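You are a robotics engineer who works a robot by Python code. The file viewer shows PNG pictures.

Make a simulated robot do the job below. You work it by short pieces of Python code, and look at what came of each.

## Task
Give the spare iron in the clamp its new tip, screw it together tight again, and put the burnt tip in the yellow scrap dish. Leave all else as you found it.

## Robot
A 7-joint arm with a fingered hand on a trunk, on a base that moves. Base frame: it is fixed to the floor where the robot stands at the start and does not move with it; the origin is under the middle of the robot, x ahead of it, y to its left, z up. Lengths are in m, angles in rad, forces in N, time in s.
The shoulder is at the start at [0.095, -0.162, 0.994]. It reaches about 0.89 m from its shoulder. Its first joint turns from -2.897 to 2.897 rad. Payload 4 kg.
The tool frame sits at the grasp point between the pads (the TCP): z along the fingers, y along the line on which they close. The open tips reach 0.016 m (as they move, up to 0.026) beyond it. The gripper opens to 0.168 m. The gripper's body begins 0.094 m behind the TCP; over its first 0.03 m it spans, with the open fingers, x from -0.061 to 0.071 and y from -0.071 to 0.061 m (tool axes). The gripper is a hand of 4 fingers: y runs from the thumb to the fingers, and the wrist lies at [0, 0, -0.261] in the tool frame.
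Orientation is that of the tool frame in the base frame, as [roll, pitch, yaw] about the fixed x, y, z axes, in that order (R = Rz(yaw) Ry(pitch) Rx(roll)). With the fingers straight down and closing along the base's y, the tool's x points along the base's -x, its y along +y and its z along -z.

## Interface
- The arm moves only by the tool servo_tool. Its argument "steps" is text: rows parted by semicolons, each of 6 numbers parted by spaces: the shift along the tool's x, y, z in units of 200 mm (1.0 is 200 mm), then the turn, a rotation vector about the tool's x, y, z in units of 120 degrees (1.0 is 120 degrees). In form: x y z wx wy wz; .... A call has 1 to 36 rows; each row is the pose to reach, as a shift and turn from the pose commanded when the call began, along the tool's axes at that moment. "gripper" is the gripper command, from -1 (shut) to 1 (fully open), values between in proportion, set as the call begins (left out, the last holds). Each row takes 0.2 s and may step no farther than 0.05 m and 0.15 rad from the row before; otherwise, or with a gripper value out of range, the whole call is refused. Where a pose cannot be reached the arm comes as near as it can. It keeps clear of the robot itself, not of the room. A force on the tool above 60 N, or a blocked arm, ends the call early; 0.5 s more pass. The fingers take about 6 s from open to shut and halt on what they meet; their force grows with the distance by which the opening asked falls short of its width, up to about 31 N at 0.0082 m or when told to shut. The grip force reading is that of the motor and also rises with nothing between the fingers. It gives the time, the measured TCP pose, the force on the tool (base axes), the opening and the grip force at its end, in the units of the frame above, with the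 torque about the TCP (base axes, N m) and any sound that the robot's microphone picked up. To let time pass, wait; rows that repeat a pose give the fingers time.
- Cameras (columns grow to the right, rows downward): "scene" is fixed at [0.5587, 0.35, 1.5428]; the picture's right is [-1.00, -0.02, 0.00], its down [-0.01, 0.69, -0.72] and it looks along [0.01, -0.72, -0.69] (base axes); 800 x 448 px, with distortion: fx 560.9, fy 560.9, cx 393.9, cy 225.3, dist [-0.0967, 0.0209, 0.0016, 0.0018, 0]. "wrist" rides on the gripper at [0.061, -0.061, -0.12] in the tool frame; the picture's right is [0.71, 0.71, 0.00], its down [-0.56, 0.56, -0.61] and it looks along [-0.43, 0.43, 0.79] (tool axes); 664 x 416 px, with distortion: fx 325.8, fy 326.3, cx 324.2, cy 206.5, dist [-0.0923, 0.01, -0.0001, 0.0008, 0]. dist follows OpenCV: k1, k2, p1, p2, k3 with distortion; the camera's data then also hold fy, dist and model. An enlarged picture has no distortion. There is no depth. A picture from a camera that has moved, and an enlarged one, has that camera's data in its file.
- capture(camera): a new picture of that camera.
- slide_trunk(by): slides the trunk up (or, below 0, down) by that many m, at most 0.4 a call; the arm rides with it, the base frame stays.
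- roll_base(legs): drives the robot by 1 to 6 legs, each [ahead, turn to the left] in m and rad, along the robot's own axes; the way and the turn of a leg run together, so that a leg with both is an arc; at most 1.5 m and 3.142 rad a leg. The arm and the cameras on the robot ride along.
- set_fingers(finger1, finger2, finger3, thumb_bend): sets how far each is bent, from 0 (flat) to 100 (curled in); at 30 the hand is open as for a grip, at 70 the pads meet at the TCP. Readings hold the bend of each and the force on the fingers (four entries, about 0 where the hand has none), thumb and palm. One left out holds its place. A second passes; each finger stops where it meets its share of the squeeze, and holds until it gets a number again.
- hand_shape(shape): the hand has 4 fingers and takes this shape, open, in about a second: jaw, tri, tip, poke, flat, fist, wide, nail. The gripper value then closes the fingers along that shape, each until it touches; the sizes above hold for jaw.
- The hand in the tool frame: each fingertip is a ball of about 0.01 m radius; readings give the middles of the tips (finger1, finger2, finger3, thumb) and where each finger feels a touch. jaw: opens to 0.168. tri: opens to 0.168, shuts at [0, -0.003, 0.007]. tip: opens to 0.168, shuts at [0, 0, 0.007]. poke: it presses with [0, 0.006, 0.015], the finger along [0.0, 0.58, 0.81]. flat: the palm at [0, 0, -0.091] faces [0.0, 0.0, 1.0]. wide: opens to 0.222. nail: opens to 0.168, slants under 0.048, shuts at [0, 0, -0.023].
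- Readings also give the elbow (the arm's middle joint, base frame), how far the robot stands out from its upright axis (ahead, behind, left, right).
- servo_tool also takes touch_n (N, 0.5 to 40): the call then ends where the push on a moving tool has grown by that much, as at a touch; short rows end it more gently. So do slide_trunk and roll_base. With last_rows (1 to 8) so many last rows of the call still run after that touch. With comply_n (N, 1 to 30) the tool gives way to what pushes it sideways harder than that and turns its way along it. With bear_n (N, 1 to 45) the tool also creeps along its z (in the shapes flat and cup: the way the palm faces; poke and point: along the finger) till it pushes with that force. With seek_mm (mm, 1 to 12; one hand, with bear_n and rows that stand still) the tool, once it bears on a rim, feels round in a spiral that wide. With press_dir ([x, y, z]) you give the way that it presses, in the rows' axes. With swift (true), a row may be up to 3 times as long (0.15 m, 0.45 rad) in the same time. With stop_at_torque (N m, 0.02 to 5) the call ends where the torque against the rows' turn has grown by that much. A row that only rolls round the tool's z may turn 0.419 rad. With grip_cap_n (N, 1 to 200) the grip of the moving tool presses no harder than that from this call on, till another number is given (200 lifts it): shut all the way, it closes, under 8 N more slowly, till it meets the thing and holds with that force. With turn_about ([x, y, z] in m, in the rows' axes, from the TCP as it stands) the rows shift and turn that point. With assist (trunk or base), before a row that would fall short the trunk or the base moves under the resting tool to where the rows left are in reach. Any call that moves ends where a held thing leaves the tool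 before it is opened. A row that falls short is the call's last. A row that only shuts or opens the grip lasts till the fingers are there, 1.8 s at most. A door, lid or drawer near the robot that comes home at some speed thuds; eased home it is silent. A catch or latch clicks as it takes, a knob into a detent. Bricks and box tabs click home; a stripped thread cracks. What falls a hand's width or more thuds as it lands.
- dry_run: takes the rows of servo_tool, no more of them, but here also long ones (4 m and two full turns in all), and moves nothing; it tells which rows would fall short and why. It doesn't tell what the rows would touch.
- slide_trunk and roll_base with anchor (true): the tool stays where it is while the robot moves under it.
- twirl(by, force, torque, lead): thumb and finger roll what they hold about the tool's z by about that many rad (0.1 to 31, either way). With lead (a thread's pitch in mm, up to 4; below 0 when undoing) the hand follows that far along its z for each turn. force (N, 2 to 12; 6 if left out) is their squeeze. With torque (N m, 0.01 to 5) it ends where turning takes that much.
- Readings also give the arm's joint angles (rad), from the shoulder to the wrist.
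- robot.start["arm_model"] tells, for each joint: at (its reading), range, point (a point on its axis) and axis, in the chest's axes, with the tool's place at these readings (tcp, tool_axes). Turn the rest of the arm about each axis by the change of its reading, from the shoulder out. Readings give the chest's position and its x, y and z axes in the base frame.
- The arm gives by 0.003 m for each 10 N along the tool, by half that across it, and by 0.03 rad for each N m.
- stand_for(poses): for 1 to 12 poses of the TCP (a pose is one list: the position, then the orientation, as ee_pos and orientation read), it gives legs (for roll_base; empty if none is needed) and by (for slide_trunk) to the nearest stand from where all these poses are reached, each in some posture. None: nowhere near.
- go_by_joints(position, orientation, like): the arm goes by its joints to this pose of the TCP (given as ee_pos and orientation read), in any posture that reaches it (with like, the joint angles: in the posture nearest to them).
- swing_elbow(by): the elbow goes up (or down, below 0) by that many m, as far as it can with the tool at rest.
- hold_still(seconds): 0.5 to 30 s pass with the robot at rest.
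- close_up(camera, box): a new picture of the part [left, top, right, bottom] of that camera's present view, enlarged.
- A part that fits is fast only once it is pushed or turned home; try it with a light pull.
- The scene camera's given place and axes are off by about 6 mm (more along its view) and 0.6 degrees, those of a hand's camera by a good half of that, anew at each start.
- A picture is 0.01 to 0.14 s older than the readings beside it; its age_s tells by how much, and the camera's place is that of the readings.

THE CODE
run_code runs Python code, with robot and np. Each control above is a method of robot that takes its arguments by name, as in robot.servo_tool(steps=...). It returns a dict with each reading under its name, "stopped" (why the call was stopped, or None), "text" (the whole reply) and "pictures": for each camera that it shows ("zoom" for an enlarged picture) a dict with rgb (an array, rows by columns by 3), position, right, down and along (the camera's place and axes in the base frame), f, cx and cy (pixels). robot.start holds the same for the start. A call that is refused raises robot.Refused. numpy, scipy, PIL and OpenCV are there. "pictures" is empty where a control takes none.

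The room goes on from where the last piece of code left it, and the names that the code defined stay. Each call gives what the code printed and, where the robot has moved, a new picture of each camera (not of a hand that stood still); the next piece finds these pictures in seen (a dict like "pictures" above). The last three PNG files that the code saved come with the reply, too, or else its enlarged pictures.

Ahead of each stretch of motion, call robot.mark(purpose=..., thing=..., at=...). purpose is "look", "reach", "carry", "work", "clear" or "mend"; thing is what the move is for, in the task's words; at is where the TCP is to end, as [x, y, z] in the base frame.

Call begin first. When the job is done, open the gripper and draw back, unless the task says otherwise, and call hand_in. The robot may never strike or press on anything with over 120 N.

Request:
begin()

```text
The code runs in /workdir/runs/start0.
clock: 0.0
ee_pos: [0.3895, -0.4515, 1.0755]
orientation: [3.14, 0.002, 3.141]
wrist_force: [0.0, 0.2, -0.7]
moment: [0.03, -0.01, 0.01]
width: 0.1678
grip_force: 0.0
shape: jaw
bend: [30.0, 30.0, 30.0, 30.0]
finger forces: [0.0, 0.0, 0.0, 0.0, 0.0, 0.0]
fingertips: [[0.0927, 0.0002, 0.0069], [-0.0001, 0.0929, 0.0064], [-0.0931, 0.0001, 0.0067], [-0.0003, -0.0928, 0.0063]]
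joint angles: [1.361, -0.497, 0.403, 1.168, -0.501, 1.571, -1.934]
elbow: [0.1841, -0.2679, 1.3011]
trunk travel left (down, up): [-0.558, 0.032]
robot x, y, heading: [0.0005, -0.0009, -0.002]
stands out: [0.495, 0.255, 0.267, 0.559]
chest position: [0.0004, -0.0007, 1.0729]
chest axes: [[1.0, 0.0, 0.0], [0.0, 1.0, 0.0001], [0.0, -0.0001, 1.0]]
at 0 s; pictures: scene, wrist
```

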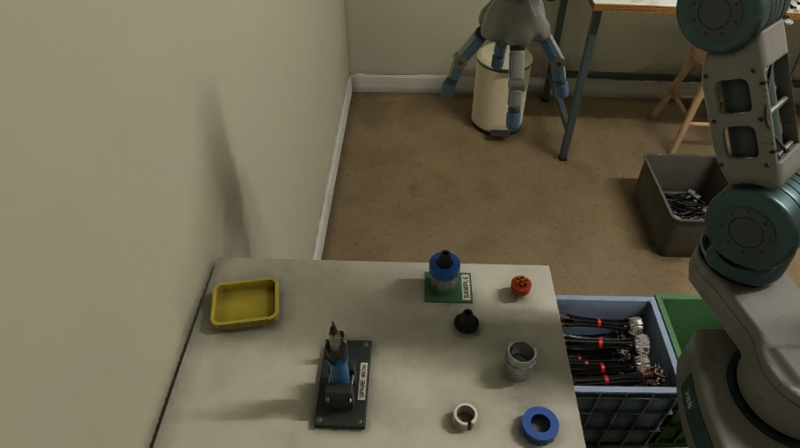

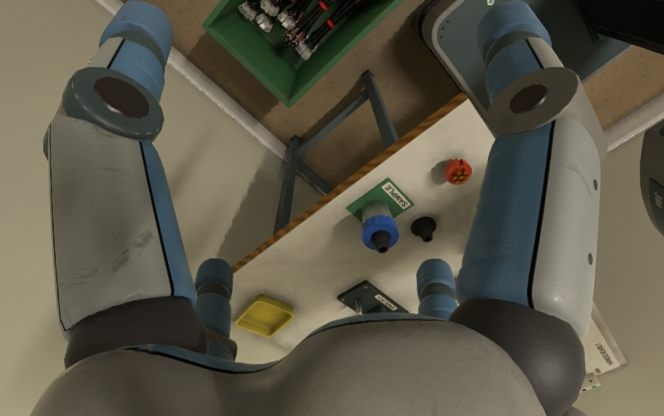

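```python
from PIL import Image
print(robot.start.keys())
print(robot.start['text'])
print(robot.start['arm_model'])
for k,v in robot.start['pictures'].items():
    print(k,{a:b for a,b in v.items() if a!='rgb'})
r=robot.close_up(camera='scene',box=[280,300,420,440])
Image.fromarray(r['pictures']['zoom']['rgb']).save('a.png')
print({a:b for a,b in r['pictures']['zoom'].items() if a!='rgb'})
r=robot.close_up(camera='scene',box=[400,240,600,448])
Image.fromarray(r['pictures']['zoom']['rgb']).save('b.png')
r=robot.close_up(camera='scene',box=[140,240,400,448])
Image.fromarray(r['pictures']['zoom']['rgb']).save('c.png')
```

```text
dict_keys(['stopped', 'text', 'clock', 'ee_pos', 'orientation', 'wrist_force', 'moment', 'width', 'grip_force', 'shape', 'bend', 'finger forces', 'fingertips', 'joint angles', 'elbow', 'trunk travel left (down, up)', 'robot x, y, heading', 'stands out', 'chest position', 'chest axes', 'pictures', 'arm_model'])
clock: 0.0
ee_pos: [0.3895, -0.4515, 1.0755]
orientation: [3.14, 0.002, 3.141]
wrist_force: [0.0, 0.2, -0.7]
moment: [0.03, -0.01, 0.01]
width: 0.1678
grip_force: 0.0
shape: jaw
bend: [30.0, 30.0, 30.0, 30.0]
finger forces: [0.0, 0.0, 0.0, 0.0, 0.0, 0.0]
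fingertips: [[0.0927, 0.0002, 0.0069], [-0.0001, 0.0929, 0.0064], [-0.0931, 0.0001, 0.0067], [-0.0003, -0.0928, 0.0063]]
joint angles: [1.361, -0.497, 0.403, 1.168, -0.501, 1.571, -1.934]
elbow: [0.1841, -0.2679, 1.3011]
trunk travel left (down, up): [-0.558, 0.032]
robot x, y, heading: [0.0005, -0.0009, -0.002]
stands out: [0.495, 0.255, 0.267, 0.559]
chest position: [0.0004, -0.0007, 1.0729]
chest axes: [[1.0, 0.0, 0.0], [0.0, 1.0, 0.0001], [0.0, -0.0001, 1.0]]
{'at': [1.36066, -0.49655, 0.40369, 1.1671, -0.50108, 1.57062, -1.934], 'range': [[-2.86234, 2.86234], [-2.35619, 2.35619], [-1.46608, 2.05949], [0.03491, 2.56563], [-1.46608, 1.46608], [-2.00713, 2.00713], [-3.00197, 3.00197]], 'point': [[0.06, 0.0001, -0.1597], [0.0946, -0.1622, -0.0797], [0.0946, -0.1622, 0.0001], [0.183, -0.2657, 0.2272], [0.3203, -0.4266, 0.2631], [0.3903, -0.4532, 0.2631], [0.3903, -0.4532, 0.1931]], 'axis': [[0.0, -0.0001, -1.0], [0.0, -0.0001, -1.0], [0.7605, 0.6493, -0.0001], [0.7605, 0.6493, -0.0001], [0.0, -0.0001, -1.0], [0.3552, 0.9348, -0.0001], [0.0001, -0.0001, -1.0]], 'slides': [False, False, False, False, False, False, False], 'tcp': [0.3904, -0.4532, 0.0023], 'tool_axes': [[-1.0, 0.0, -0.0001], [0.0, 1.0, -0.0001], [0.0001, -0.0001, -1.0]]}
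scene {'position': array([0.5587, 0.35  , 1.5428]), 'right': array([-0.9999, -0.0173,  0.    ]), 'down': array([-0.012 ,  0.6945, -0.7194]), 'along': array([ 0.0124, -0.7193, -0.6946]), 'f': 560.9, 'cx': 393.9, 'cy': 225.3, 'fy': 560.9, 'dist': array([-0.0967,  0.0209,  0.0016,  0.0018,  0.    ]), 'model': 'radial', 'age_s': 0.101}
wrist {'position': array([ 0.3313, -0.5146,  1.1959]), 'right': array([-7.079e-01,  7.063e-01, -1.000e-04]), 'down': array([0.5568, 0.5583, 0.6151]), 'along': array([ 0.4345,  0.4354, -0.7884]), 'f': 325.8, 'cx': 324.2, 'cy': 206.5, 'fy': 326.3, 'dist': array([-0.0923,  0.01  , -0.0001,  0.0008,  0.    ]), 'model': 'radial', 'age_s': 0.045}
{'position': array([0.5587, 0.35  , 1.5428]), 'right': array([-0.9999, -0.0173,  0.    ]), 'down': array([-0.012 ,  0.6945, -0.7194]), 'along': array([ 0.0124, -0.7193, -0.6946]), 'f': 1749.9, 'cx': 540.1, 'cy': -233.5, 'age_s': 0.101}
at 0 s; pictures: a.png, b.png, c.png
```

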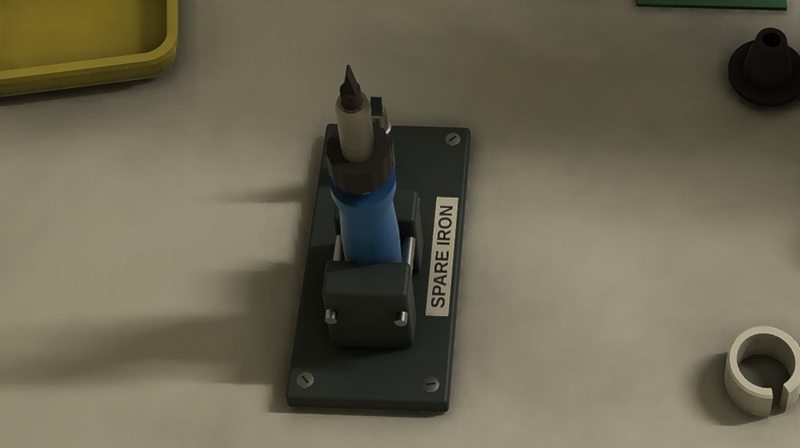

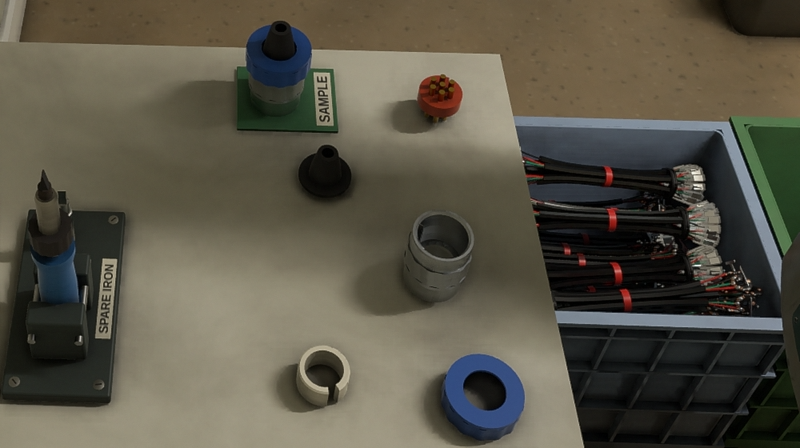

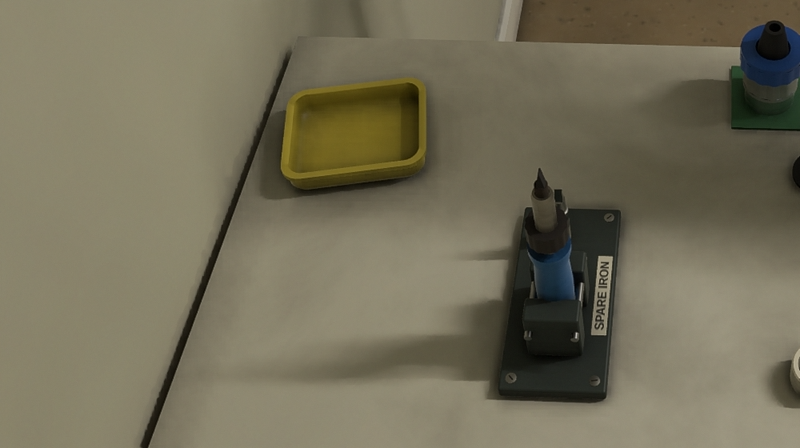

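```python
def zoom(cam,box,name):
    r=robot.close_up(camera=cam,box=box)
    p=r['pictures']['zoom']
    Image.fromarray(p['rgb']).save(name)
    return p
z1=zoom('scene',[300,312,380,382],'a.png')
z2=zoom('wrist',[320,260,430,330],'b.png')
z3=zoom('wrist',[540,300,664,416],'c.png')
for z in (z1,z2,z3): print({a:b for a,b in z.items() if a!='rgb'},z['rgb'].shape)
```

```text
{'position': array([0.5587, 0.35  , 1.5428]), 'right': array([-0.9999, -0.0173,  0.    ]), 'down': array([-0.012 ,  0.6945, -0.7194]), 'along': array([ 0.0124, -0.7193, -0.6946]), 'f': 3523.3, 'cx': 741.9, 'cy': -545.6, 'age_s': 0.101} (448, 800, 3)
{'position': array([ 0.3313, -0.5146,  1.1959]), 'right': array([-7.079e-01,  7.063e-01, -1.000e-04]), 'down': array([0.5568, 0.5583, 0.6151]), 'along': array([ 0.4345,  0.4354, -0.7884]), 'f': 1861.8, 'cx': 34.7, 'cy': -306.4, 'age_s': 0.045} (415, 664, 3)
{'position': array([ 0.3313, -0.5146,  1.1959]), 'right': array([-7.079e-01,  7.063e-01, -1.000e-04]), 'down': array([0.5568, 0.5583, 0.6151]), 'along': array([ 0.4345,  0.4354, -0.7884]), 'f': 921.7, 'cx': -472.6, 'cy': -278.0, 'age_s': 0.045} (415, 664, 3)
at 0 s; pictures: a.png, b.png, c.png
```

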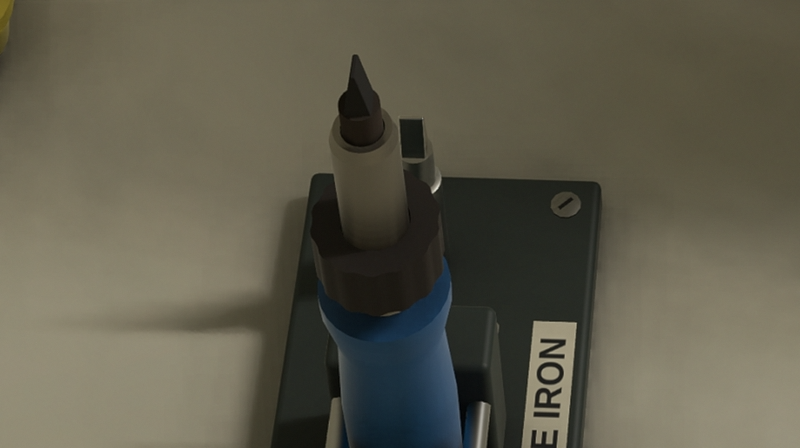

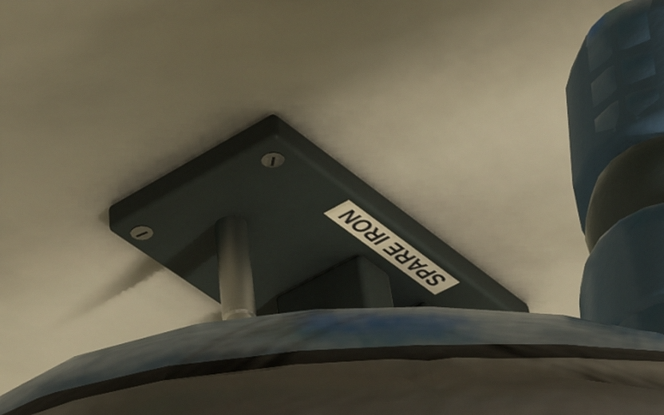

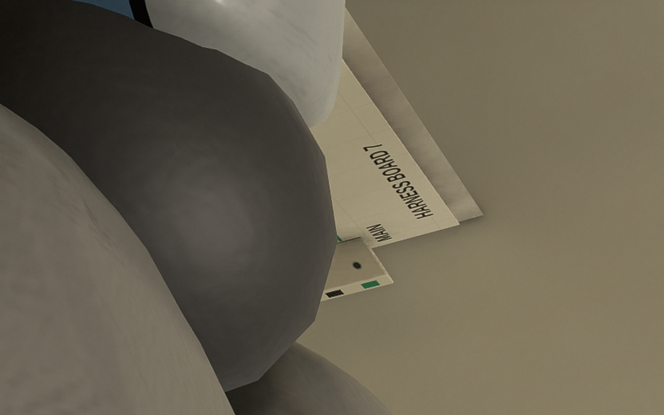

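```python
import cv2
from scipy.spatial.transform import Rotation as Rot
np.set_printoptions(precision=4,suppress=True)
def ray(p,u,v):
    if 'dist' in p and p['dist'] is not None:
        K=np.array([[p['f'],0,p['cx']],[0,p.get('fy',p['f']),p['cy']],[0,0,1]])
        x,y=cv2.undistortPoints(np.array([[[u,v]]],float),K,np.array(p['dist']))[0,0]
    else:
        x,y=(u-p['cx'])/p['f'],(v-p['cy'])/p['f']
    d=x*np.array(p['right'])+y*np.array(p['down'])+np.array(p['along'])
    return np.array(p['position']),d/np.linalg.norm(d)
def tri(*rays):
    A=np.zeros((3,3));b=np.zeros(3)
    for o,d in rays:
        M=np.eye(3)-np.outer(d,d);A+=M;b+=M@o
    X=np.linalg.solve(A,b)
    return X,[float(np.linalg.norm(np.cross(X-o,d))) for o,d in rays]
def onz(p,u,v,z):
    o,d=ray(p,u,v);return o+d*(z-o[2])/d[2]
def ony(p,u,v,y):
    o,d=ray(p,u,v);return o+d*(y-o[1])/d[1]
def proj(p,X):
    d=np.array(X)-p['position'];x=d@p['right']/(d@p['along']);y=d@p['down']/(d@p['along'])
    if 'dist' in p and p['dist'] is not None:
        k1,k2,p1,p2,k3=p['dist'];r2=x*x+y*y;s=1+k1*r2+k2*r2*r2
        x,y=x*s+2*p1*x*y+p2*(r2+2*x*x),y*s+p1*(r2+2*y*y)+2*p2*x*y
    return np.array([p['cx']+p['f']*x,p['cy']+p.get('fy',p['f'])*y])
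S0=robot.start['pictures']['scene'];W0=robot.start['pictures']['wrist']
print('screw',tri(ray(z1,566,204),ray(z2,273,160)))
print('corner',tri(ray(z1,601,181),ray(z2,275,122)))
print('corner2',tri(ray(z1,312,174),ray(z2,109,225)))
print('boot',tri(ray(S0,468,312),ray(W0,428,238)))
print('sample top',tri(ray(S0,446,253),ray(W0,383,249)))
print('dish',tri(ray(S0,245,301),ray(W0,265,315)))
```

```text
screw (array([ 0.6096, -0.1304,  0.8298]), [0.0006484053544716093, 0.0006484053544717751])
corner (array([ 0.6011, -0.1396,  0.8255]), [2.8908379251474807e-05, 2.8908379251445344e-05])
corner2 (array([ 0.6712, -0.1396,  0.827 ]), [0.000283356739964526, 0.00028335673996440866])
boot (array([ 0.4544, -0.1761,  0.8521]), [0.00013776177666609453, 0.00013776177666621043])
sample top (array([ 0.4878, -0.2515,  0.9033]), [0.0001691276842379708, 0.00016912768423804945])
dish (array([ 0.8069, -0.2048,  0.8313]), [0.0022728308305455377, 0.0022728308305457598])
at 0 s; pictures: none, as the robot has not moved
```

```python
za=zoom('scene',[280,300,420,440],'a.png')
for n,(u,v) in dict(c1=(470,127),c2=(327,124),c3=(287,401),c4=(449,405),s1=(452,139),s2=(305,380),s3=(431,384)).items():
    print(n,onz(za,u,v,0.828))
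print('newtip base',onz(z2,232,226,0.828))
for y in (-0.04,-0.03,-0.02):
  print(y)
  for n,(u,v) in dict(apex=(355,55),shoulder=(359,104),sleevetop=(364,131),nuttop=(375,222),nutbot=(383,270)).items():
    print('  ',n,ony(z1,u,v,y))
print('newtip top',ony(z1,411,119,-0.107),ony(z1,421,180,-0.107))
for n,(u,v) in dict(a=(214,285),b=(279,279),c=(277,318),d=(210,324)).items(): print(onz(S0,u,v,0.84))
for n,(u,v) in dict(a=(218,258),b=(550,266),c=(583,447),d=(152,447)).items(): print(onz(S0,u,v,0.82))
zb=zoom('scene',[305,360,380,432],'b.png')
```

```text
c1 [ 0.6011 -0.1381  0.828 ]
c2 [ 0.6706 -0.1386  0.828 ]
c3 [0.6729 0.0021 0.828 ]
c4 [0.6036 0.0027 0.828 ]
s1 [ 0.6094 -0.1311  0.828 ]
s2 [ 0.6663 -0.0075  0.828 ]
s3 [ 0.6118 -0.0066  0.828 ]
newtip base [ 0.6429 -0.1122  0.828 ]
-0.04
   apex [ 0.6369 -0.04    1.0107]
   shoulder [ 0.6373 -0.04    0.9954]
   sleevetop [ 0.6371 -0.04    0.9868]
   nuttop [ 0.6372 -0.04    0.9564]
   nutbot [ 0.6368 -0.04    0.9396]
-0.03
   apex [ 0.6349 -0.03    1.0244]
   shoulder [ 0.6353 -0.03    1.0094]
   sleevetop [ 0.635 -0.03   1.001]
   nuttop [ 0.6352 -0.03    0.9714]
   nutbot [ 0.6348 -0.03    0.9551]
-0.02
   apex [ 0.6329 -0.02    1.038 ]
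   shoulder [ 0.6333 -0.02    1.0235]
   sleevetop [ 0.633  -0.02    1.0153]
   nuttop [ 0.6331 -0.02    0.9865]
   nutbot [ 0.6328 -0.02    0.9705]
newtip top [ 0.6397 -0.107   0.896 ] [ 0.639  -0.107   0.8726]
[ 0.8645 -0.2318  0.84  ]
[ 0.7586 -0.2471  0.84  ]
[ 0.7489 -0.168   0.84  ]
[ 0.8517 -0.1537  0.84  ]
[ 0.8813 -0.3101  0.82  ]
[ 0.2989 -0.3016  0.82  ]
[0.3115 0.0239 0.82  ]
[0.8908 0.0368 0.82  ]
at 0 s; pictures: a.png, b.png
```

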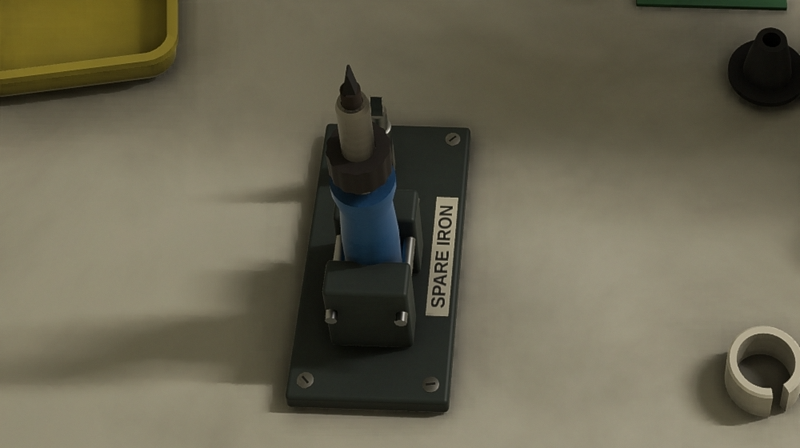

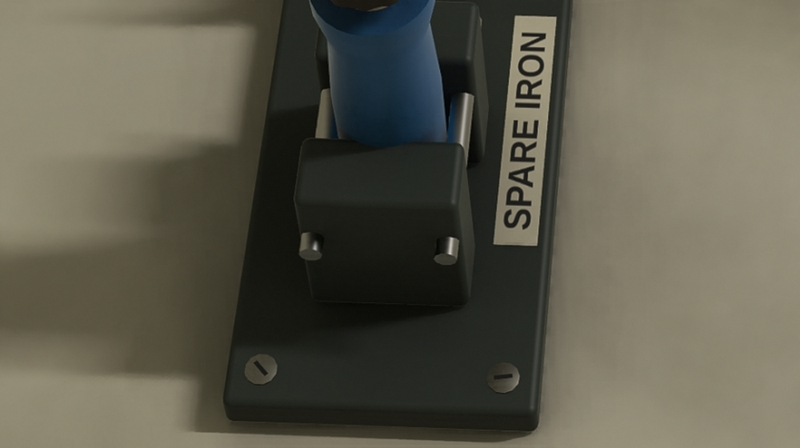

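```python
print(onz(zb,312,303,0.828),onz(zb,467,305,0.828),onz(z2,358,256,0.828))
last=robot.start
def Rof(r): return Rot.from_euler('xyz',r['orientation'])
def Rdown(yaw_deg): return Rot.from_euler('xyz',[np.pi,0,np.radians(yaw_deg)])
def row(p0,R0,p,R):
    s=R0.inv().apply(np.array(p)-p0)/0.2
    w=(R0.inv()*R).as_rotvec()/np.radians(120)
    return ' '.join('%.5f'%a for a in list(s)+list(w))
def show(r):
    for k in ('stopped','clock','ee_pos','orientation','wrist_force','moment','width','grip_force','bend','finger forces','fingertips','joint angles','trunk travel left (down, up)'):
        if k in r: print(k,r[k])
p0=np.array(last['ee_pos']);R0=Rof(last)
for P,R in [([0.641,-0.06,1.05],Rdown(135)),([0.641,-0.06,0.92],Rdown(135)),([0.643,-0.112,0.87],Rdown(135)),([0.79,-0.2,0.87],Rdown(90)),([0.79,-0.2,0.86],Rot.from_euler('y',-25,degrees=True)*Rdown(90))]:
    print(P,robot.dry_run(steps=row(p0,R0,P,R))['text'])
print(robot.stand_for(poses=[[0.641,-0.06,1.05,np.pi,0,2.356],[0.641,-0.06,0.92,np.pi,0,2.356],[0.643,-0.112,0.87,np.pi,0,2.356],[0.79,-0.2,0.87,np.pi,0,1.57]])['text'])
```

```text
[ 0.6564 -0.0235  0.828 ] [ 0.6213 -0.0236  0.828 ] [ 0.6242 -0.0709  0.828 ]
[0.641, -0.06, 1.05] every row is in reach
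fingertips at the last pose, as now bent (base frame): [[0.576, 0.004, 1.042], [0.707, 0.004, 1.042], [0.707, -0.127, 1.042], [0.576, -0.128, 1.042]]
[0.641, -0.06, 0.92] every row is in reach
fingertips at the last pose, as now bent (base frame): [[0.576, 0.004, 0.912], [0.707, 0.004, 0.912], [0.707, -0.128, 0.912], [0.576, -0.128, 0.912]]
[0.643, -0.112, 0.87] every row is in reach
fingertips at the last pose, as now bent (base frame): [[0.577, -0.048, 0.862], [0.709, -0.048, 0.862], [0.709, -0.18, 0.862], [0.578, -0.18, 0.862]]
[0.79, -0.2, 0.87] would fall short: row 1 (row 1: the arm can't take that pose from this posture; short by 0.072 m and 0.209 rad; no clear posture reaches the last pose from here; it does with the base 0.1 m ahead and 0.0 to the left; it does with the tool turned by [0.0, -0.262, 0.0] rad about the base axes; with assist the robot looks for a place from which the rows are in reach)
fingertips at the last pose, as now bent (base frame): [[0.79, -0.109, 0.862], [0.883, -0.202, 0.862], [0.79, -0.295, 0.862], [0.697, -0.202, 0.862]]
[0.79, -0.2, 0.86] every row is in reach
fingertips at the last pose, as now bent (base frame): [[0.793, -0.109, 0.853], [0.878, -0.202, 0.892], [0.793, -0.295, 0.853], [0.709, -0.202, 0.814]]
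legs: [[0.15, 0.0], [0.0, 1.571]]
by: 0.0
at 0 s; pictures: scene, wrist
```

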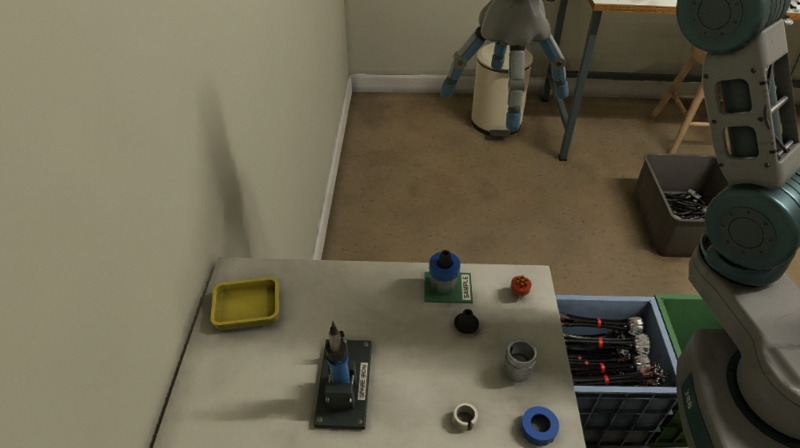

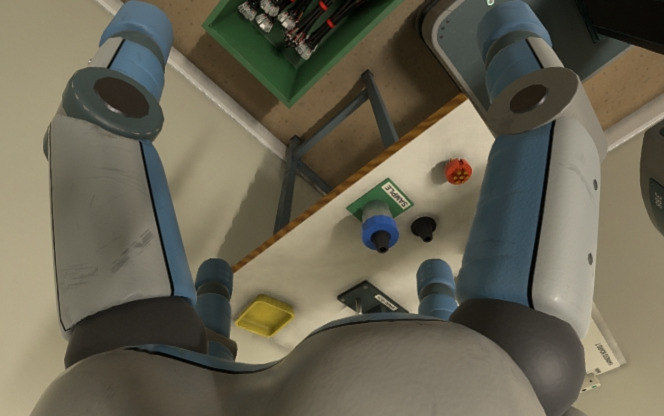

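```python
from scipy.spatial.transform import Slerp
from scipy.interpolate import CubicSpline
def gv(w): return float(np.clip(2*w/0.168-1,-1,1))
def ease(n):
    t=np.arange(1,n+1)/n
    return t*t*(3-2*t)
def servo(poses,**kw):
    global last
    p0=np.array(last['ee_pos']);R0=Rof(last)
    last=robot.servo_tool(steps='; '.join(row(p0,R0,p,R) for p,R in poses),**kw)
    return last
def line(P,R,n=None,step=0.03,**kw):
    p0=np.array(last['ee_pos']);R0=Rof(last);P=np.array(P,float)
    if n is None: n=int(max(2,np.ceil(np.linalg.norm(P-p0)/step),np.ceil((R0.inv()*R).magnitude()/0.09)))
    sl=Slerp([0,1],Rot.concatenate([R0,R]))
    return servo([(p0+(P-p0)*s,sl(min(s,1))) for s in ease(n)],**kw)
RW=Rdown(135)
robot.mark(purpose='reach',thing="the spare iron's nut",at=[0.639,-0.047,1.045])
last=robot.hand_shape(shape='tip')
show(last)
r=line([0.639,-0.047,1.045],RW,gripper=gv(0.055))
print(r['text'])
```

```text
stopped None
clock 0.9
ee_pos [0.3895, -0.4515, 1.0755]
orientation [3.14, 0.002, 3.141]
wrist_force [-0.6, -0.3, -0.1]
moment [0.02, -0.02, 0.0]
width 0.1678
grip_force 0.0
bend [9.0, 30.0, 9.0, 30.0]
finger forces [0.0, 0.0, 0.0, 0.1, 0.0, 0.1]
fingertips [[0.1199, 0.0002, -0.0087], [-0.0001, 0.0929, 0.0064], [-0.1203, 0.0003, -0.0091], [-0.0003, -0.0928, 0.0063]]
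joint angles [1.361, -0.496, 0.403, 1.168, -0.501, 1.571, -1.934]
trunk travel left (down, up) [-0.558, 0.032]
clock: 4.6
ee_pos: [0.639, -0.0492, 1.0443]
orientation: [-3.14, 0.001, 2.357]
wrist_force: [0.2, 0.7, -0.5]
moment: [-0.02, -0.01, 0.0]
width: 0.054
grip_force: 0.1
shape: tip
bend: [5.0, 57.0, 5.0, 57.0]
finger forces: [0.0, 0.0, 0.1, 0.0, 0.1, 0.0]
fingertips: [[0.1244, 0.0001, -0.0134], [0.0001, 0.0366, 0.0075], [-0.1241, -0.0001, -0.0127], [0.0, -0.0366, 0.0068]]
joint angles: [0.913, -1.082, 0.74, 0.735, -0.017, 1.667, -0.599]
elbow: [0.3611, -0.0976, 1.2405]
joints allow a turn about the tool's z of: [4.887, -3.316]
trunk travel left (down, up): [-0.558, 0.032]
robot x, y, heading: [0.0005, -0.0009, -0.002]
stands out: [0.743, 0.255, 0.267, 0.267]
chest position: [0.0008, -0.0002, 1.0734]
chest axes: [[1.0, 0.0, -0.0002], [0.0, 1.0, -0.0001], [0.0002, 0.0001, 1.0]]
at 5 s; pictures: scene, wrist
```

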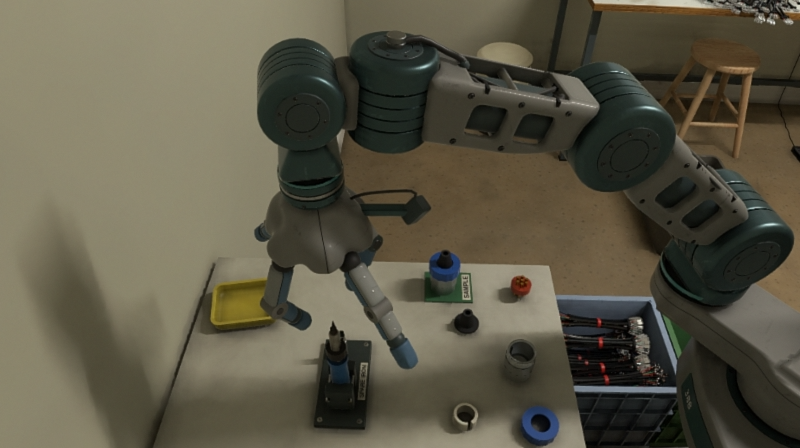

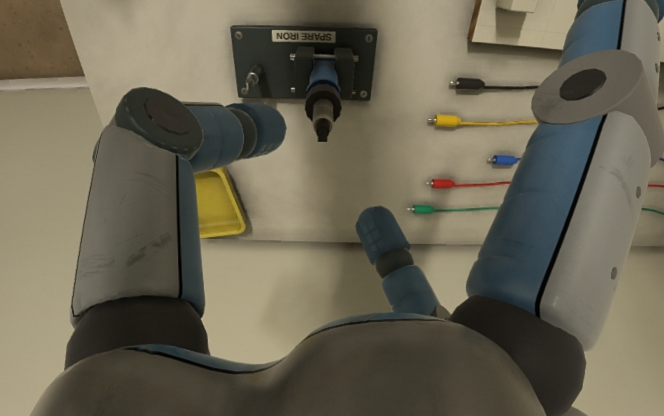

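```python
H1=dict(last)
w1=zoom('wrist',[270,70,380,150],'a.png')
w2=zoom('wrist',[215,50,295,110],'b.png')
w3=zoom('wrist',[220,15,390,150],'c.png')
W1=seen['wrist']
print({a:b for a,b in w1.items() if a!='rgb'})
```

```text
{'position': array([ 0.5547, -0.0484,  1.1634]), 'right': array([ 0.0007,  1.    , -0.0026]), 'down': array([0.7896, 0.001 , 0.6136]), 'along': array([ 0.6136, -0.0025, -0.7896]), 'f': 1641.4, 'cx': 328.2, 'cy': 700.0, 'age_s': 0.049}
at 5 s; pictures: a.png, b.png, c.png
```

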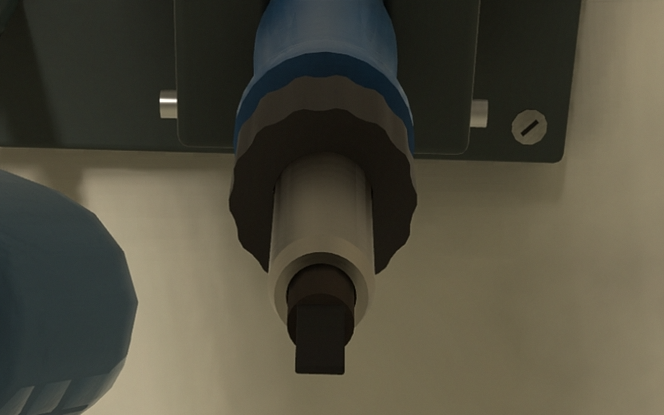

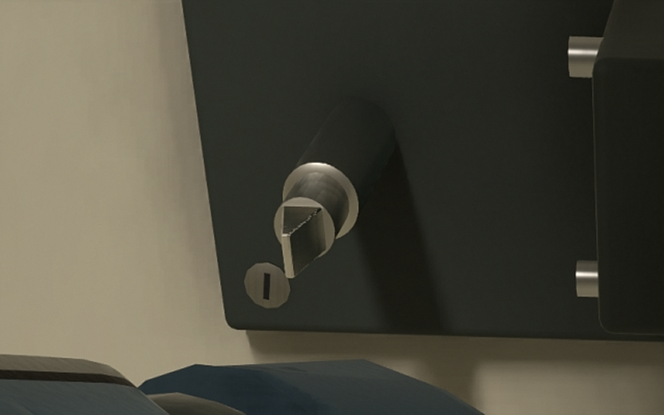

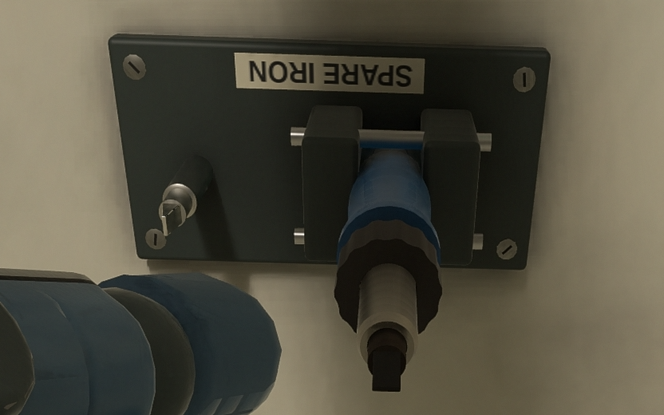

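```python
def tips(r):
    return np.array(r['ee_pos'])+Rof(r).apply(np.array(r['fingertips']))
def overlay(p,pts,name,rad=0.0095):
    im=p['rgb'].copy()
    for X in pts:
        o=p['position'];d=X-o;d/=np.linalg.norm(d)
        a=np.cross(d,[0.3,0.5,0.8]);a/=np.linalg.norm(a);b=np.cross(d,a)
        c=np.array([proj(p,X+rad*(np.cos(t)*a+np.sin(t)*b)) for t in np.linspace(0,2*np.pi,60)])
        cv2.polylines(im,[np.round(c).astype(np.int32)],True,(255,0,0),1)
    Image.fromarray(im).save(name)
w4=zoom('wrist',[210,85,430,260],'a.png');overlay(w4,tips(last),'a.png')
s4=zoom('scene',[260,280,430,380],'b.png');overlay(s4,tips(last),'b.png')
overlay(W0,tips(robot.start),'c.png')
print('apex',tri(ray(z1,355,57),ray(w1,320,372)))
print('sleeve top',tri(ray(z1,364,130),ray(w1,321,300)))
print('nut top',tri(ray(z1,375,226),ray(w1,323,201)))
print('s1',tri(ray(z1,566,204),ray(w3,134,67)))
print('s2',tri(ray(zb,261,369),ray(w3,506,249)))
print('s3',tri(ray(zb,503,377),ray(w3,524,79)))
print('new apex',tri(ray(z1,411,119),ray(w2,288,256)))
```

```text
apex (array([ 0.6387, -0.05  ,  0.9961]), [0.0003906255226721149, 0.00039062552267204683])
sleeve top (array([ 0.6393, -0.0497,  0.9737]), [0.0004492230583964523, 0.00044922305839634094])
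nut top (array([ 0.6395, -0.0496,  0.9408]), [0.00037373785916794015, 0.0003737378591679341])
s1 (array([ 0.6094, -0.1302,  0.8298]), [0.0004290154366577773, 0.00042901543665778413])
s2 (array([ 0.6671, -0.0084,  0.8269]), [0.0007582037995564071, 0.0007582037995562119])
s3 (array([ 0.6128, -0.0068,  0.8278]), [0.0007682765064737238, 0.0007682765064737747])
new apex (array([ 0.6412, -0.1144,  0.8858]), [0.00020288225584491482, 0.00020288225584490016])
at 5 s; pictures: a.png, b.png, c.png
```

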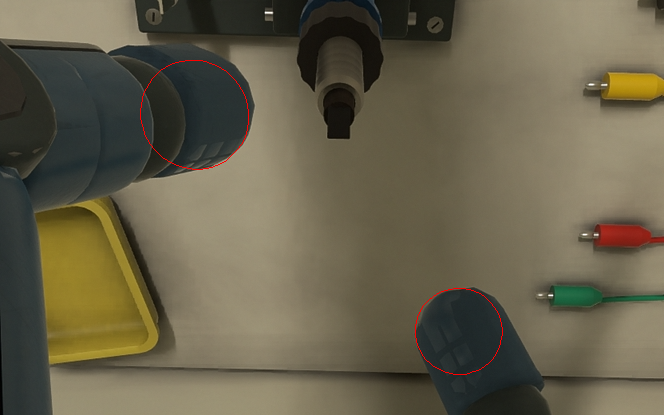

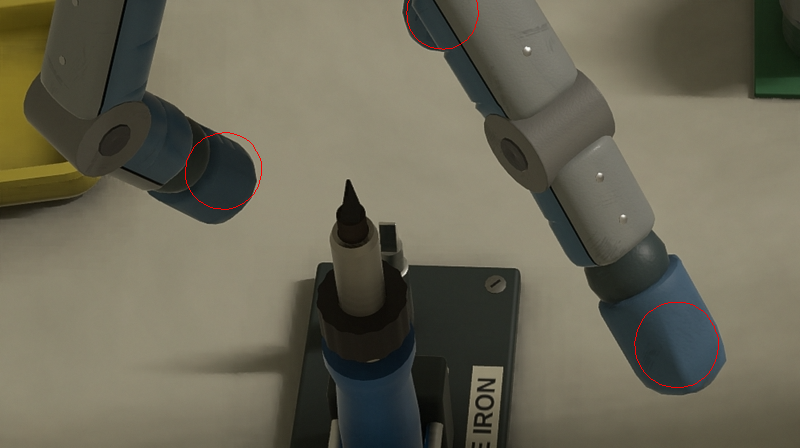

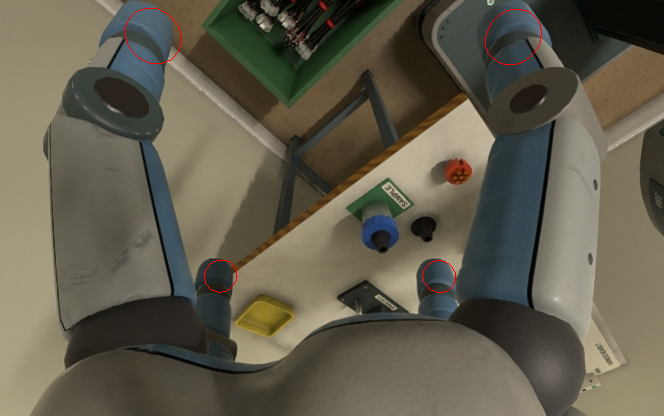

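```python
robot.mark(purpose='reach',thing="the spare iron's nut",at=[0.6393,-0.0494,0.942])
r=line([0.6393,-0.0494,0.942],RW,n=7,gripper=gv(0.042))
show(r)
H2=dict(last)
w5=zoom('wrist',[210,130,440,330],'a.png');overlay(w5,tips(last),'a.png')
s5=zoom('scene',[295,310,385,390],'b.png');overlay(s5,tips(last),'b.png')
```

```text
stopped None
clock 6.5
ee_pos [0.639, -0.0479, 0.9416]
orientation [-3.14, 0.001, 2.357]
wrist_force [-0.1, -0.2, 0.2]
moment [-0.01, -0.03, 0.01]
width 0.0419
grip_force 0.0
bend [5.0, 60.0, 5.0, 60.0]
finger forces [0.0, 0.0, 0.0, 0.0, 0.0, 0.1]
fingertips [[0.1244, 0.0001, -0.0134], [-0.001, 0.0291, 0.0055], [-0.1241, -0.0001, -0.0127], [-0.0001, -0.0304, 0.0067]]
joint angles [1.04, -1.23, 0.822, 0.953, 0.009, 1.367, -0.602]
trunk travel left (down, up) [-0.558, 0.032]
at 7 s; pictures: scene, wrist, a.png, b.png
```

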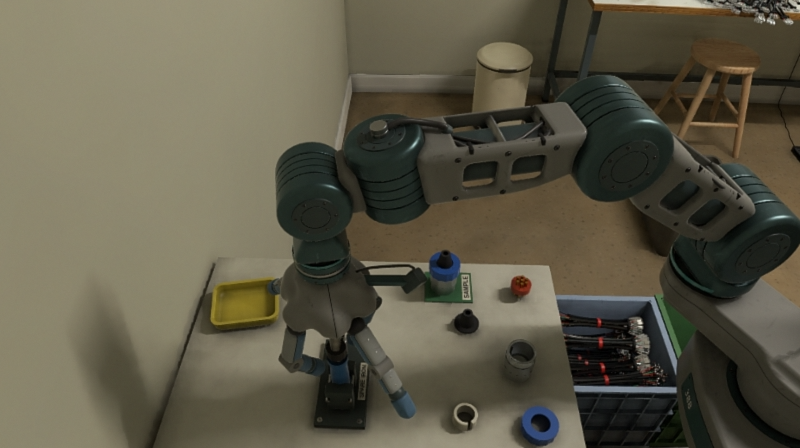

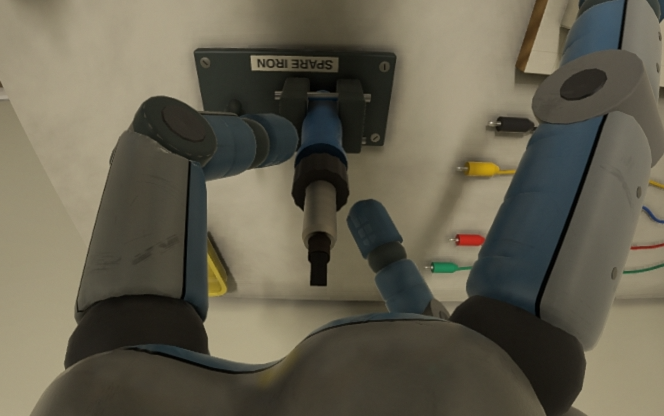

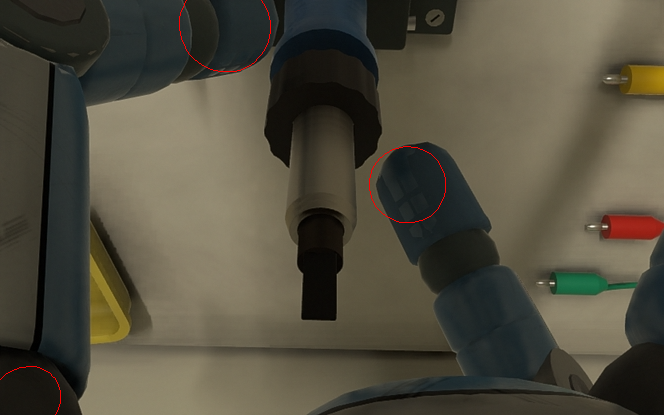

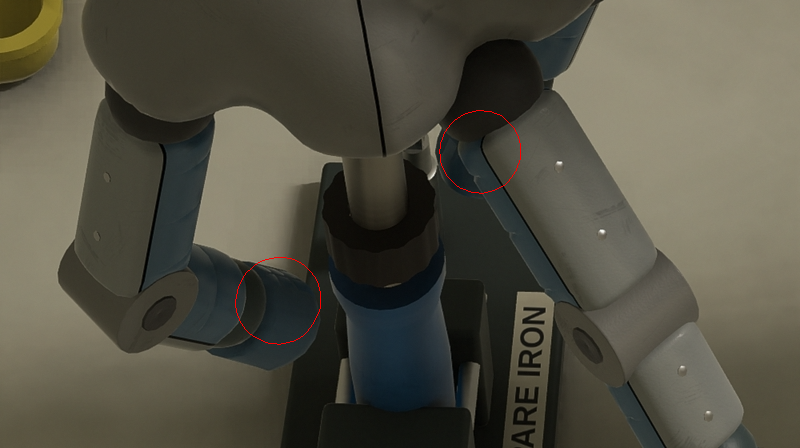

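```python
w6=zoom('wrist',[270,135,370,295],'a.png')
print({a:b for a,b in w6.items() if a!='rgb'})
print('cam in tool',Rof(last).inv().apply(w6['position']-np.array(last['ee_pos'])),Rof(H1).inv().apply(w1['position']-np.array(H1['ee_pos'])),Rof(robot.start).inv().apply(W0['position']-np.array(robot.start['ee_pos'])))
print('apex',tri(ray(w5,319,319),ray(w1,320,372)),tri(ray(w5,319,319),ray(z1,355,57)))
print('sleeve',tri(ray(w5,321,221),ray(w1,321,300)),tri(ray(w5,321,221),ray(z1,364,130)))
print('nut',tri(ray(w5,323,130),ray(w1,323,201)),tri(ray(w5,323,130),ray(z1,375,226)))
def rings(p,lst,name,col=(255,0,0),gain=1.6):
    im=np.clip(255*(p['rgb']/255.)**(1/gain),0,255).astype(np.uint8).copy()
    for (x,y,z,rad) in lst:
        c=np.array([proj(p,[x+rad*np.cos(t),y+rad*np.sin(t),z]) for t in np.linspace(0,2*np.pi,40)])
        for q in c: cv2.circle(im,tuple(np.round(q).astype(int).tolist()),0,col,1)
    Image.fromarray(im).save(name)
L=[(0.6393,-0.0492,0.941,0.0137),(0.6393,-0.0492,0.925,0.0137),(0.6393,-0.0492,0.9737,0.0055)]
rings(w6,L,'a.png');rings(z1,L,'b.png');rings(w1,L,'c.png')
```

```text
{'position': array([ 0.5536, -0.0471,  1.0625]), 'right': array([-0.0007,  1.    , -0.0008]), 'down': array([0.7894, 0.0011, 0.6139]), 'along': array([ 0.6139, -0.0002, -0.7894]), 'f': 838.9, 'cx': 343.0, 'cy': 185.1, 'age_s': 0.027}
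cam in tool [ 0.0609 -0.06   -0.1209] [ 0.0601 -0.0592 -0.1191] [ 0.0579 -0.0629 -0.1206]
apex (array([ 0.639 , -0.0494,  0.9947]), [0.00044468253180092877, 0.00044468253180092785]) (array([ 0.6386, -0.0495,  0.9958]), [0.0008584150002958715, 0.0008584150002957865])
sleeve (array([ 0.642 , -0.0494,  0.9688]), [0.0004622022335130516, 0.00046220223351306613]) (array([ 0.6386, -0.0493,  0.973 ]), [0.0005973902701659757, 0.0005973902701659689])
nut (array([ 0.6394, -0.0493,  0.942 ]), [0.000471426793308345, 0.00047142679330834804]) (array([ 0.6391, -0.0487,  0.9422]), [0.00019774664917190755, 0.0001977466491721633])
at 7 s; pictures: a.png, b.png, c.png
```

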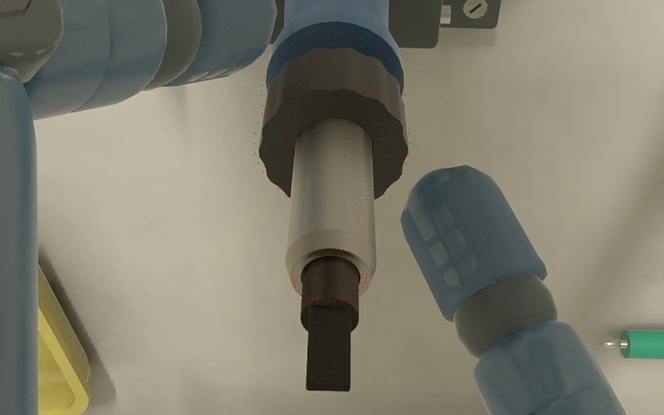

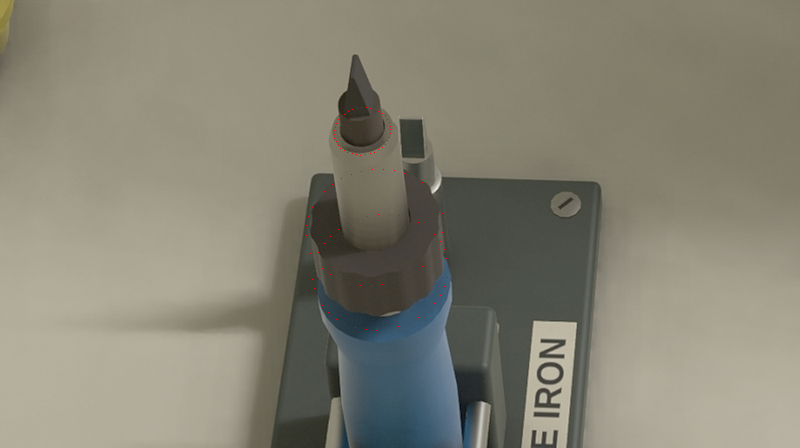

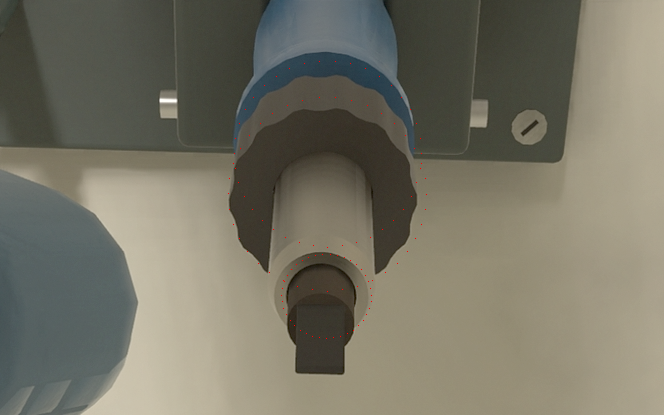

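```python
CM=np.array([0.061,-0.061,-0.12])
_al=np.array([-0.4345,0.4345,0.789]);_al/=np.linalg.norm(_al);_ri=np.array([1,1,0])/2**.5;_do=np.cross(_al,_ri)
def fixcam(p,P,R):
    q=dict(p);q['position']=np.array(P)+R.apply(CM);q['right']=R.apply(_ri);q['down']=R.apply(_do);q['along']=R.apply(_al);return q
def rel(ds,R=None,**kw):
    # shifts in base axes from the commanded pose
    global last
    R=RW if R is None else R
    last=robot.servo_tool(steps='; '.join(row(np.zeros(3),R,d,R) for d in ds),**kw)
    return last
r=rel([[-0.0002,-0.001,0.0003],[-0.0004,-0.0018,0.0005]],gripper=gv(0.033))
show(r)
robot.mark(purpose='work',thing="the spare iron's nut",at=[0.6393,-0.0498,0.948])
last=robot.twirl(by=-6.28,force=10,lead=-1.5)
print(last['text'])
w7=zoom('wrist',[270,135,370,295],'a.png')
s7=zoom('scene',[300,312,380,382],'b.png')
```

```text
stopped None
clock 7.4
ee_pos [0.64, -0.0489, 0.9418]
orientation [3.142, 0.001, 2.357]
wrist_force [1.8, 1.5, -0.8]
moment [0.01, 0.01, -0.02]
width 0.0348
grip_force 13.9
bend [8.0, 66.0, 8.0, 62.0]
finger forces [0.1, 6.7, 0.0, 0.0, 4.4, 0.0]
fingertips [[0.12, 0.0004, -0.0088], [-0.0003, 0.0191, 0.003], [-0.1199, -0.0002, -0.0093], [0.0001, -0.0205, 0.0037]]
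joint angles [1.044, -1.232, 0.819, 0.956, 0.007, 1.365, -0.604]
trunk travel left (down, up) [-0.558, 0.032]
clock: 40.5
ee_pos: [0.6266, -0.0623, 0.9435]
orientation: [-3.14, -0.02, -2.562]
wrist_force: [-4.2, -0.9, 0.5]
mean force: [-3.73, -1.02, -0.12]
moment: [0.0, 0.01, 0.01]
width: 0.0092
grip_force: 9.7
shape: tip
bend: [26.0, 70.0, 17.0, 76.0]
finger forces: [0.0, 5.2, 0.0, 0.0, 4.2, 0.0]
fingertips: [[0.0989, -0.0002, 0.0043], [0.0002, 0.0108, 0.0038], [-0.1089, -0.0004, 0.0], [-0.0003, -0.0064, 0.0025]]
touch: [-, [-0.006, 0.0067, 0.0045], -, [-0.0048, -0.0007, 0.0025]]
joint angles: [0.843, -0.988, 0.62, 1.293, 0.031, 1.244, -2.035]
elbow: [0.3497, -0.096, 1.2641]
trunk travel left (down, up): [-0.558, 0.032]
robot x, y, heading: [0.0005, -0.0009, -0.002]
stands out: [0.733, 0.255, 0.267, 0.267]
chest position: [0.0006, -0.0006, 1.0739]
chest axes: [[1.0, -0.0001, 0.0003], [0.0001, 1.0, 0.0002], [-0.0003, -0.0002, 1.0]]
fingers rolled: -4.346
strokes: 5
stopped: the grip shut on nothing
at 40 s; pictures: scene, wrist, a.png, b.png
```

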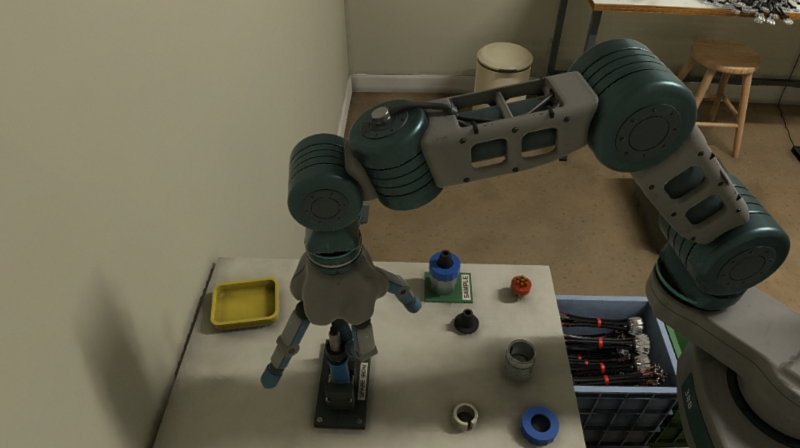

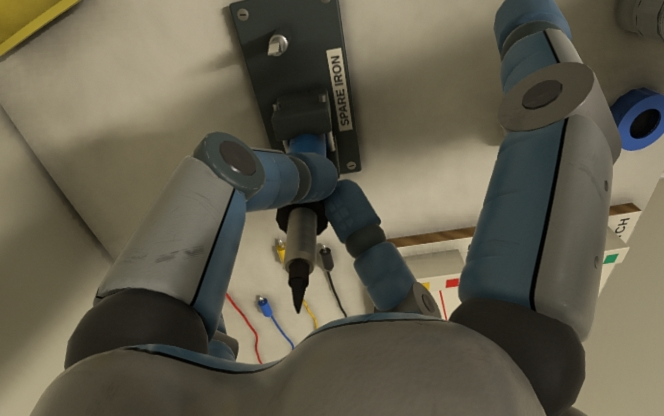

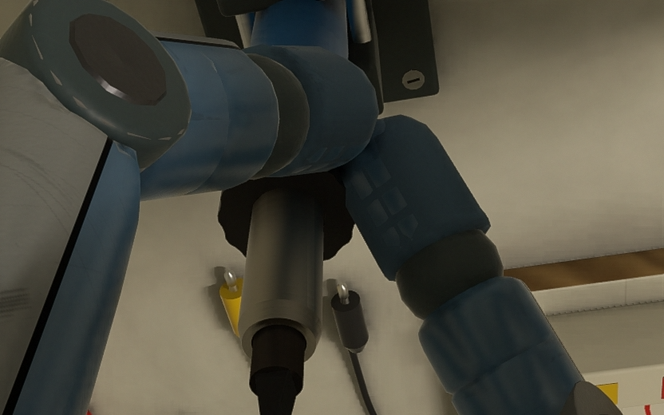

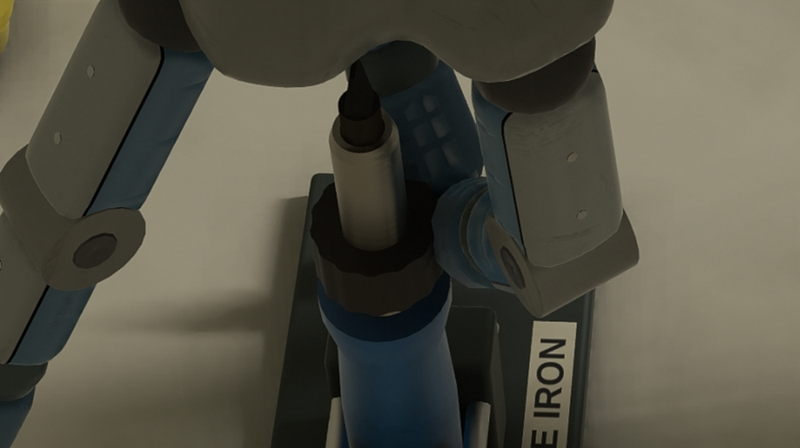

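```python
AX=np.array([0.6395,-0.0497])
robot.mark(purpose='mend',thing="the spare iron's nut",at=[AX[0],AX[1],0.9415])
last=robot.hand_shape(shape='jaw')
show(last)
def rowv(s,w): return ' '.join('%.6f'%a for a in list(np.array(s)/0.2)+list(np.array(w)/np.radians(120)))
c=robot.capture(camera='wrist')['pictures']['wrist']
def pose_from_cam(c):
    M=np.stack([c['right'],c['down'],c['along']],1)@np.stack([_ri,_do,_al],1).T
    R=Rot.from_matrix(M);return c['position']-R.apply(CM),R
P,R=pose_from_cam(c);print(P,R.as_euler('xyz'))
```

```text
stopped None
clock 41.4
ee_pos [0.627, -0.0607, 0.9446]
orientation [-3.138, -0.016, -2.562]
wrist_force [0.0, -0.3, -0.1]
moment [-0.04, 0.01, 0.01]
width 0.1657
grip_force 0.1
bend [30.0, 33.0, 29.0, 31.0]
finger forces [0.1, 0.0, 0.0, 0.1, 0.0, 0.1]
fingertips [[0.0919, -0.0004, 0.0053], [0.0006, 0.0857, 0.0094], [-0.0932, -0.0004, 0.0066], [-0.001, -0.0869, 0.0089]]
joint angles [0.84, -0.984, 0.62, 1.29, 0.03, 1.244, -2.033]
trunk travel left (down, up) [-0.558, 0.032]
[ 0.6292 -0.0615  0.9446] [-3.1391 -0.0136 -2.5644]
at 41 s; pictures: scene, wrist
```

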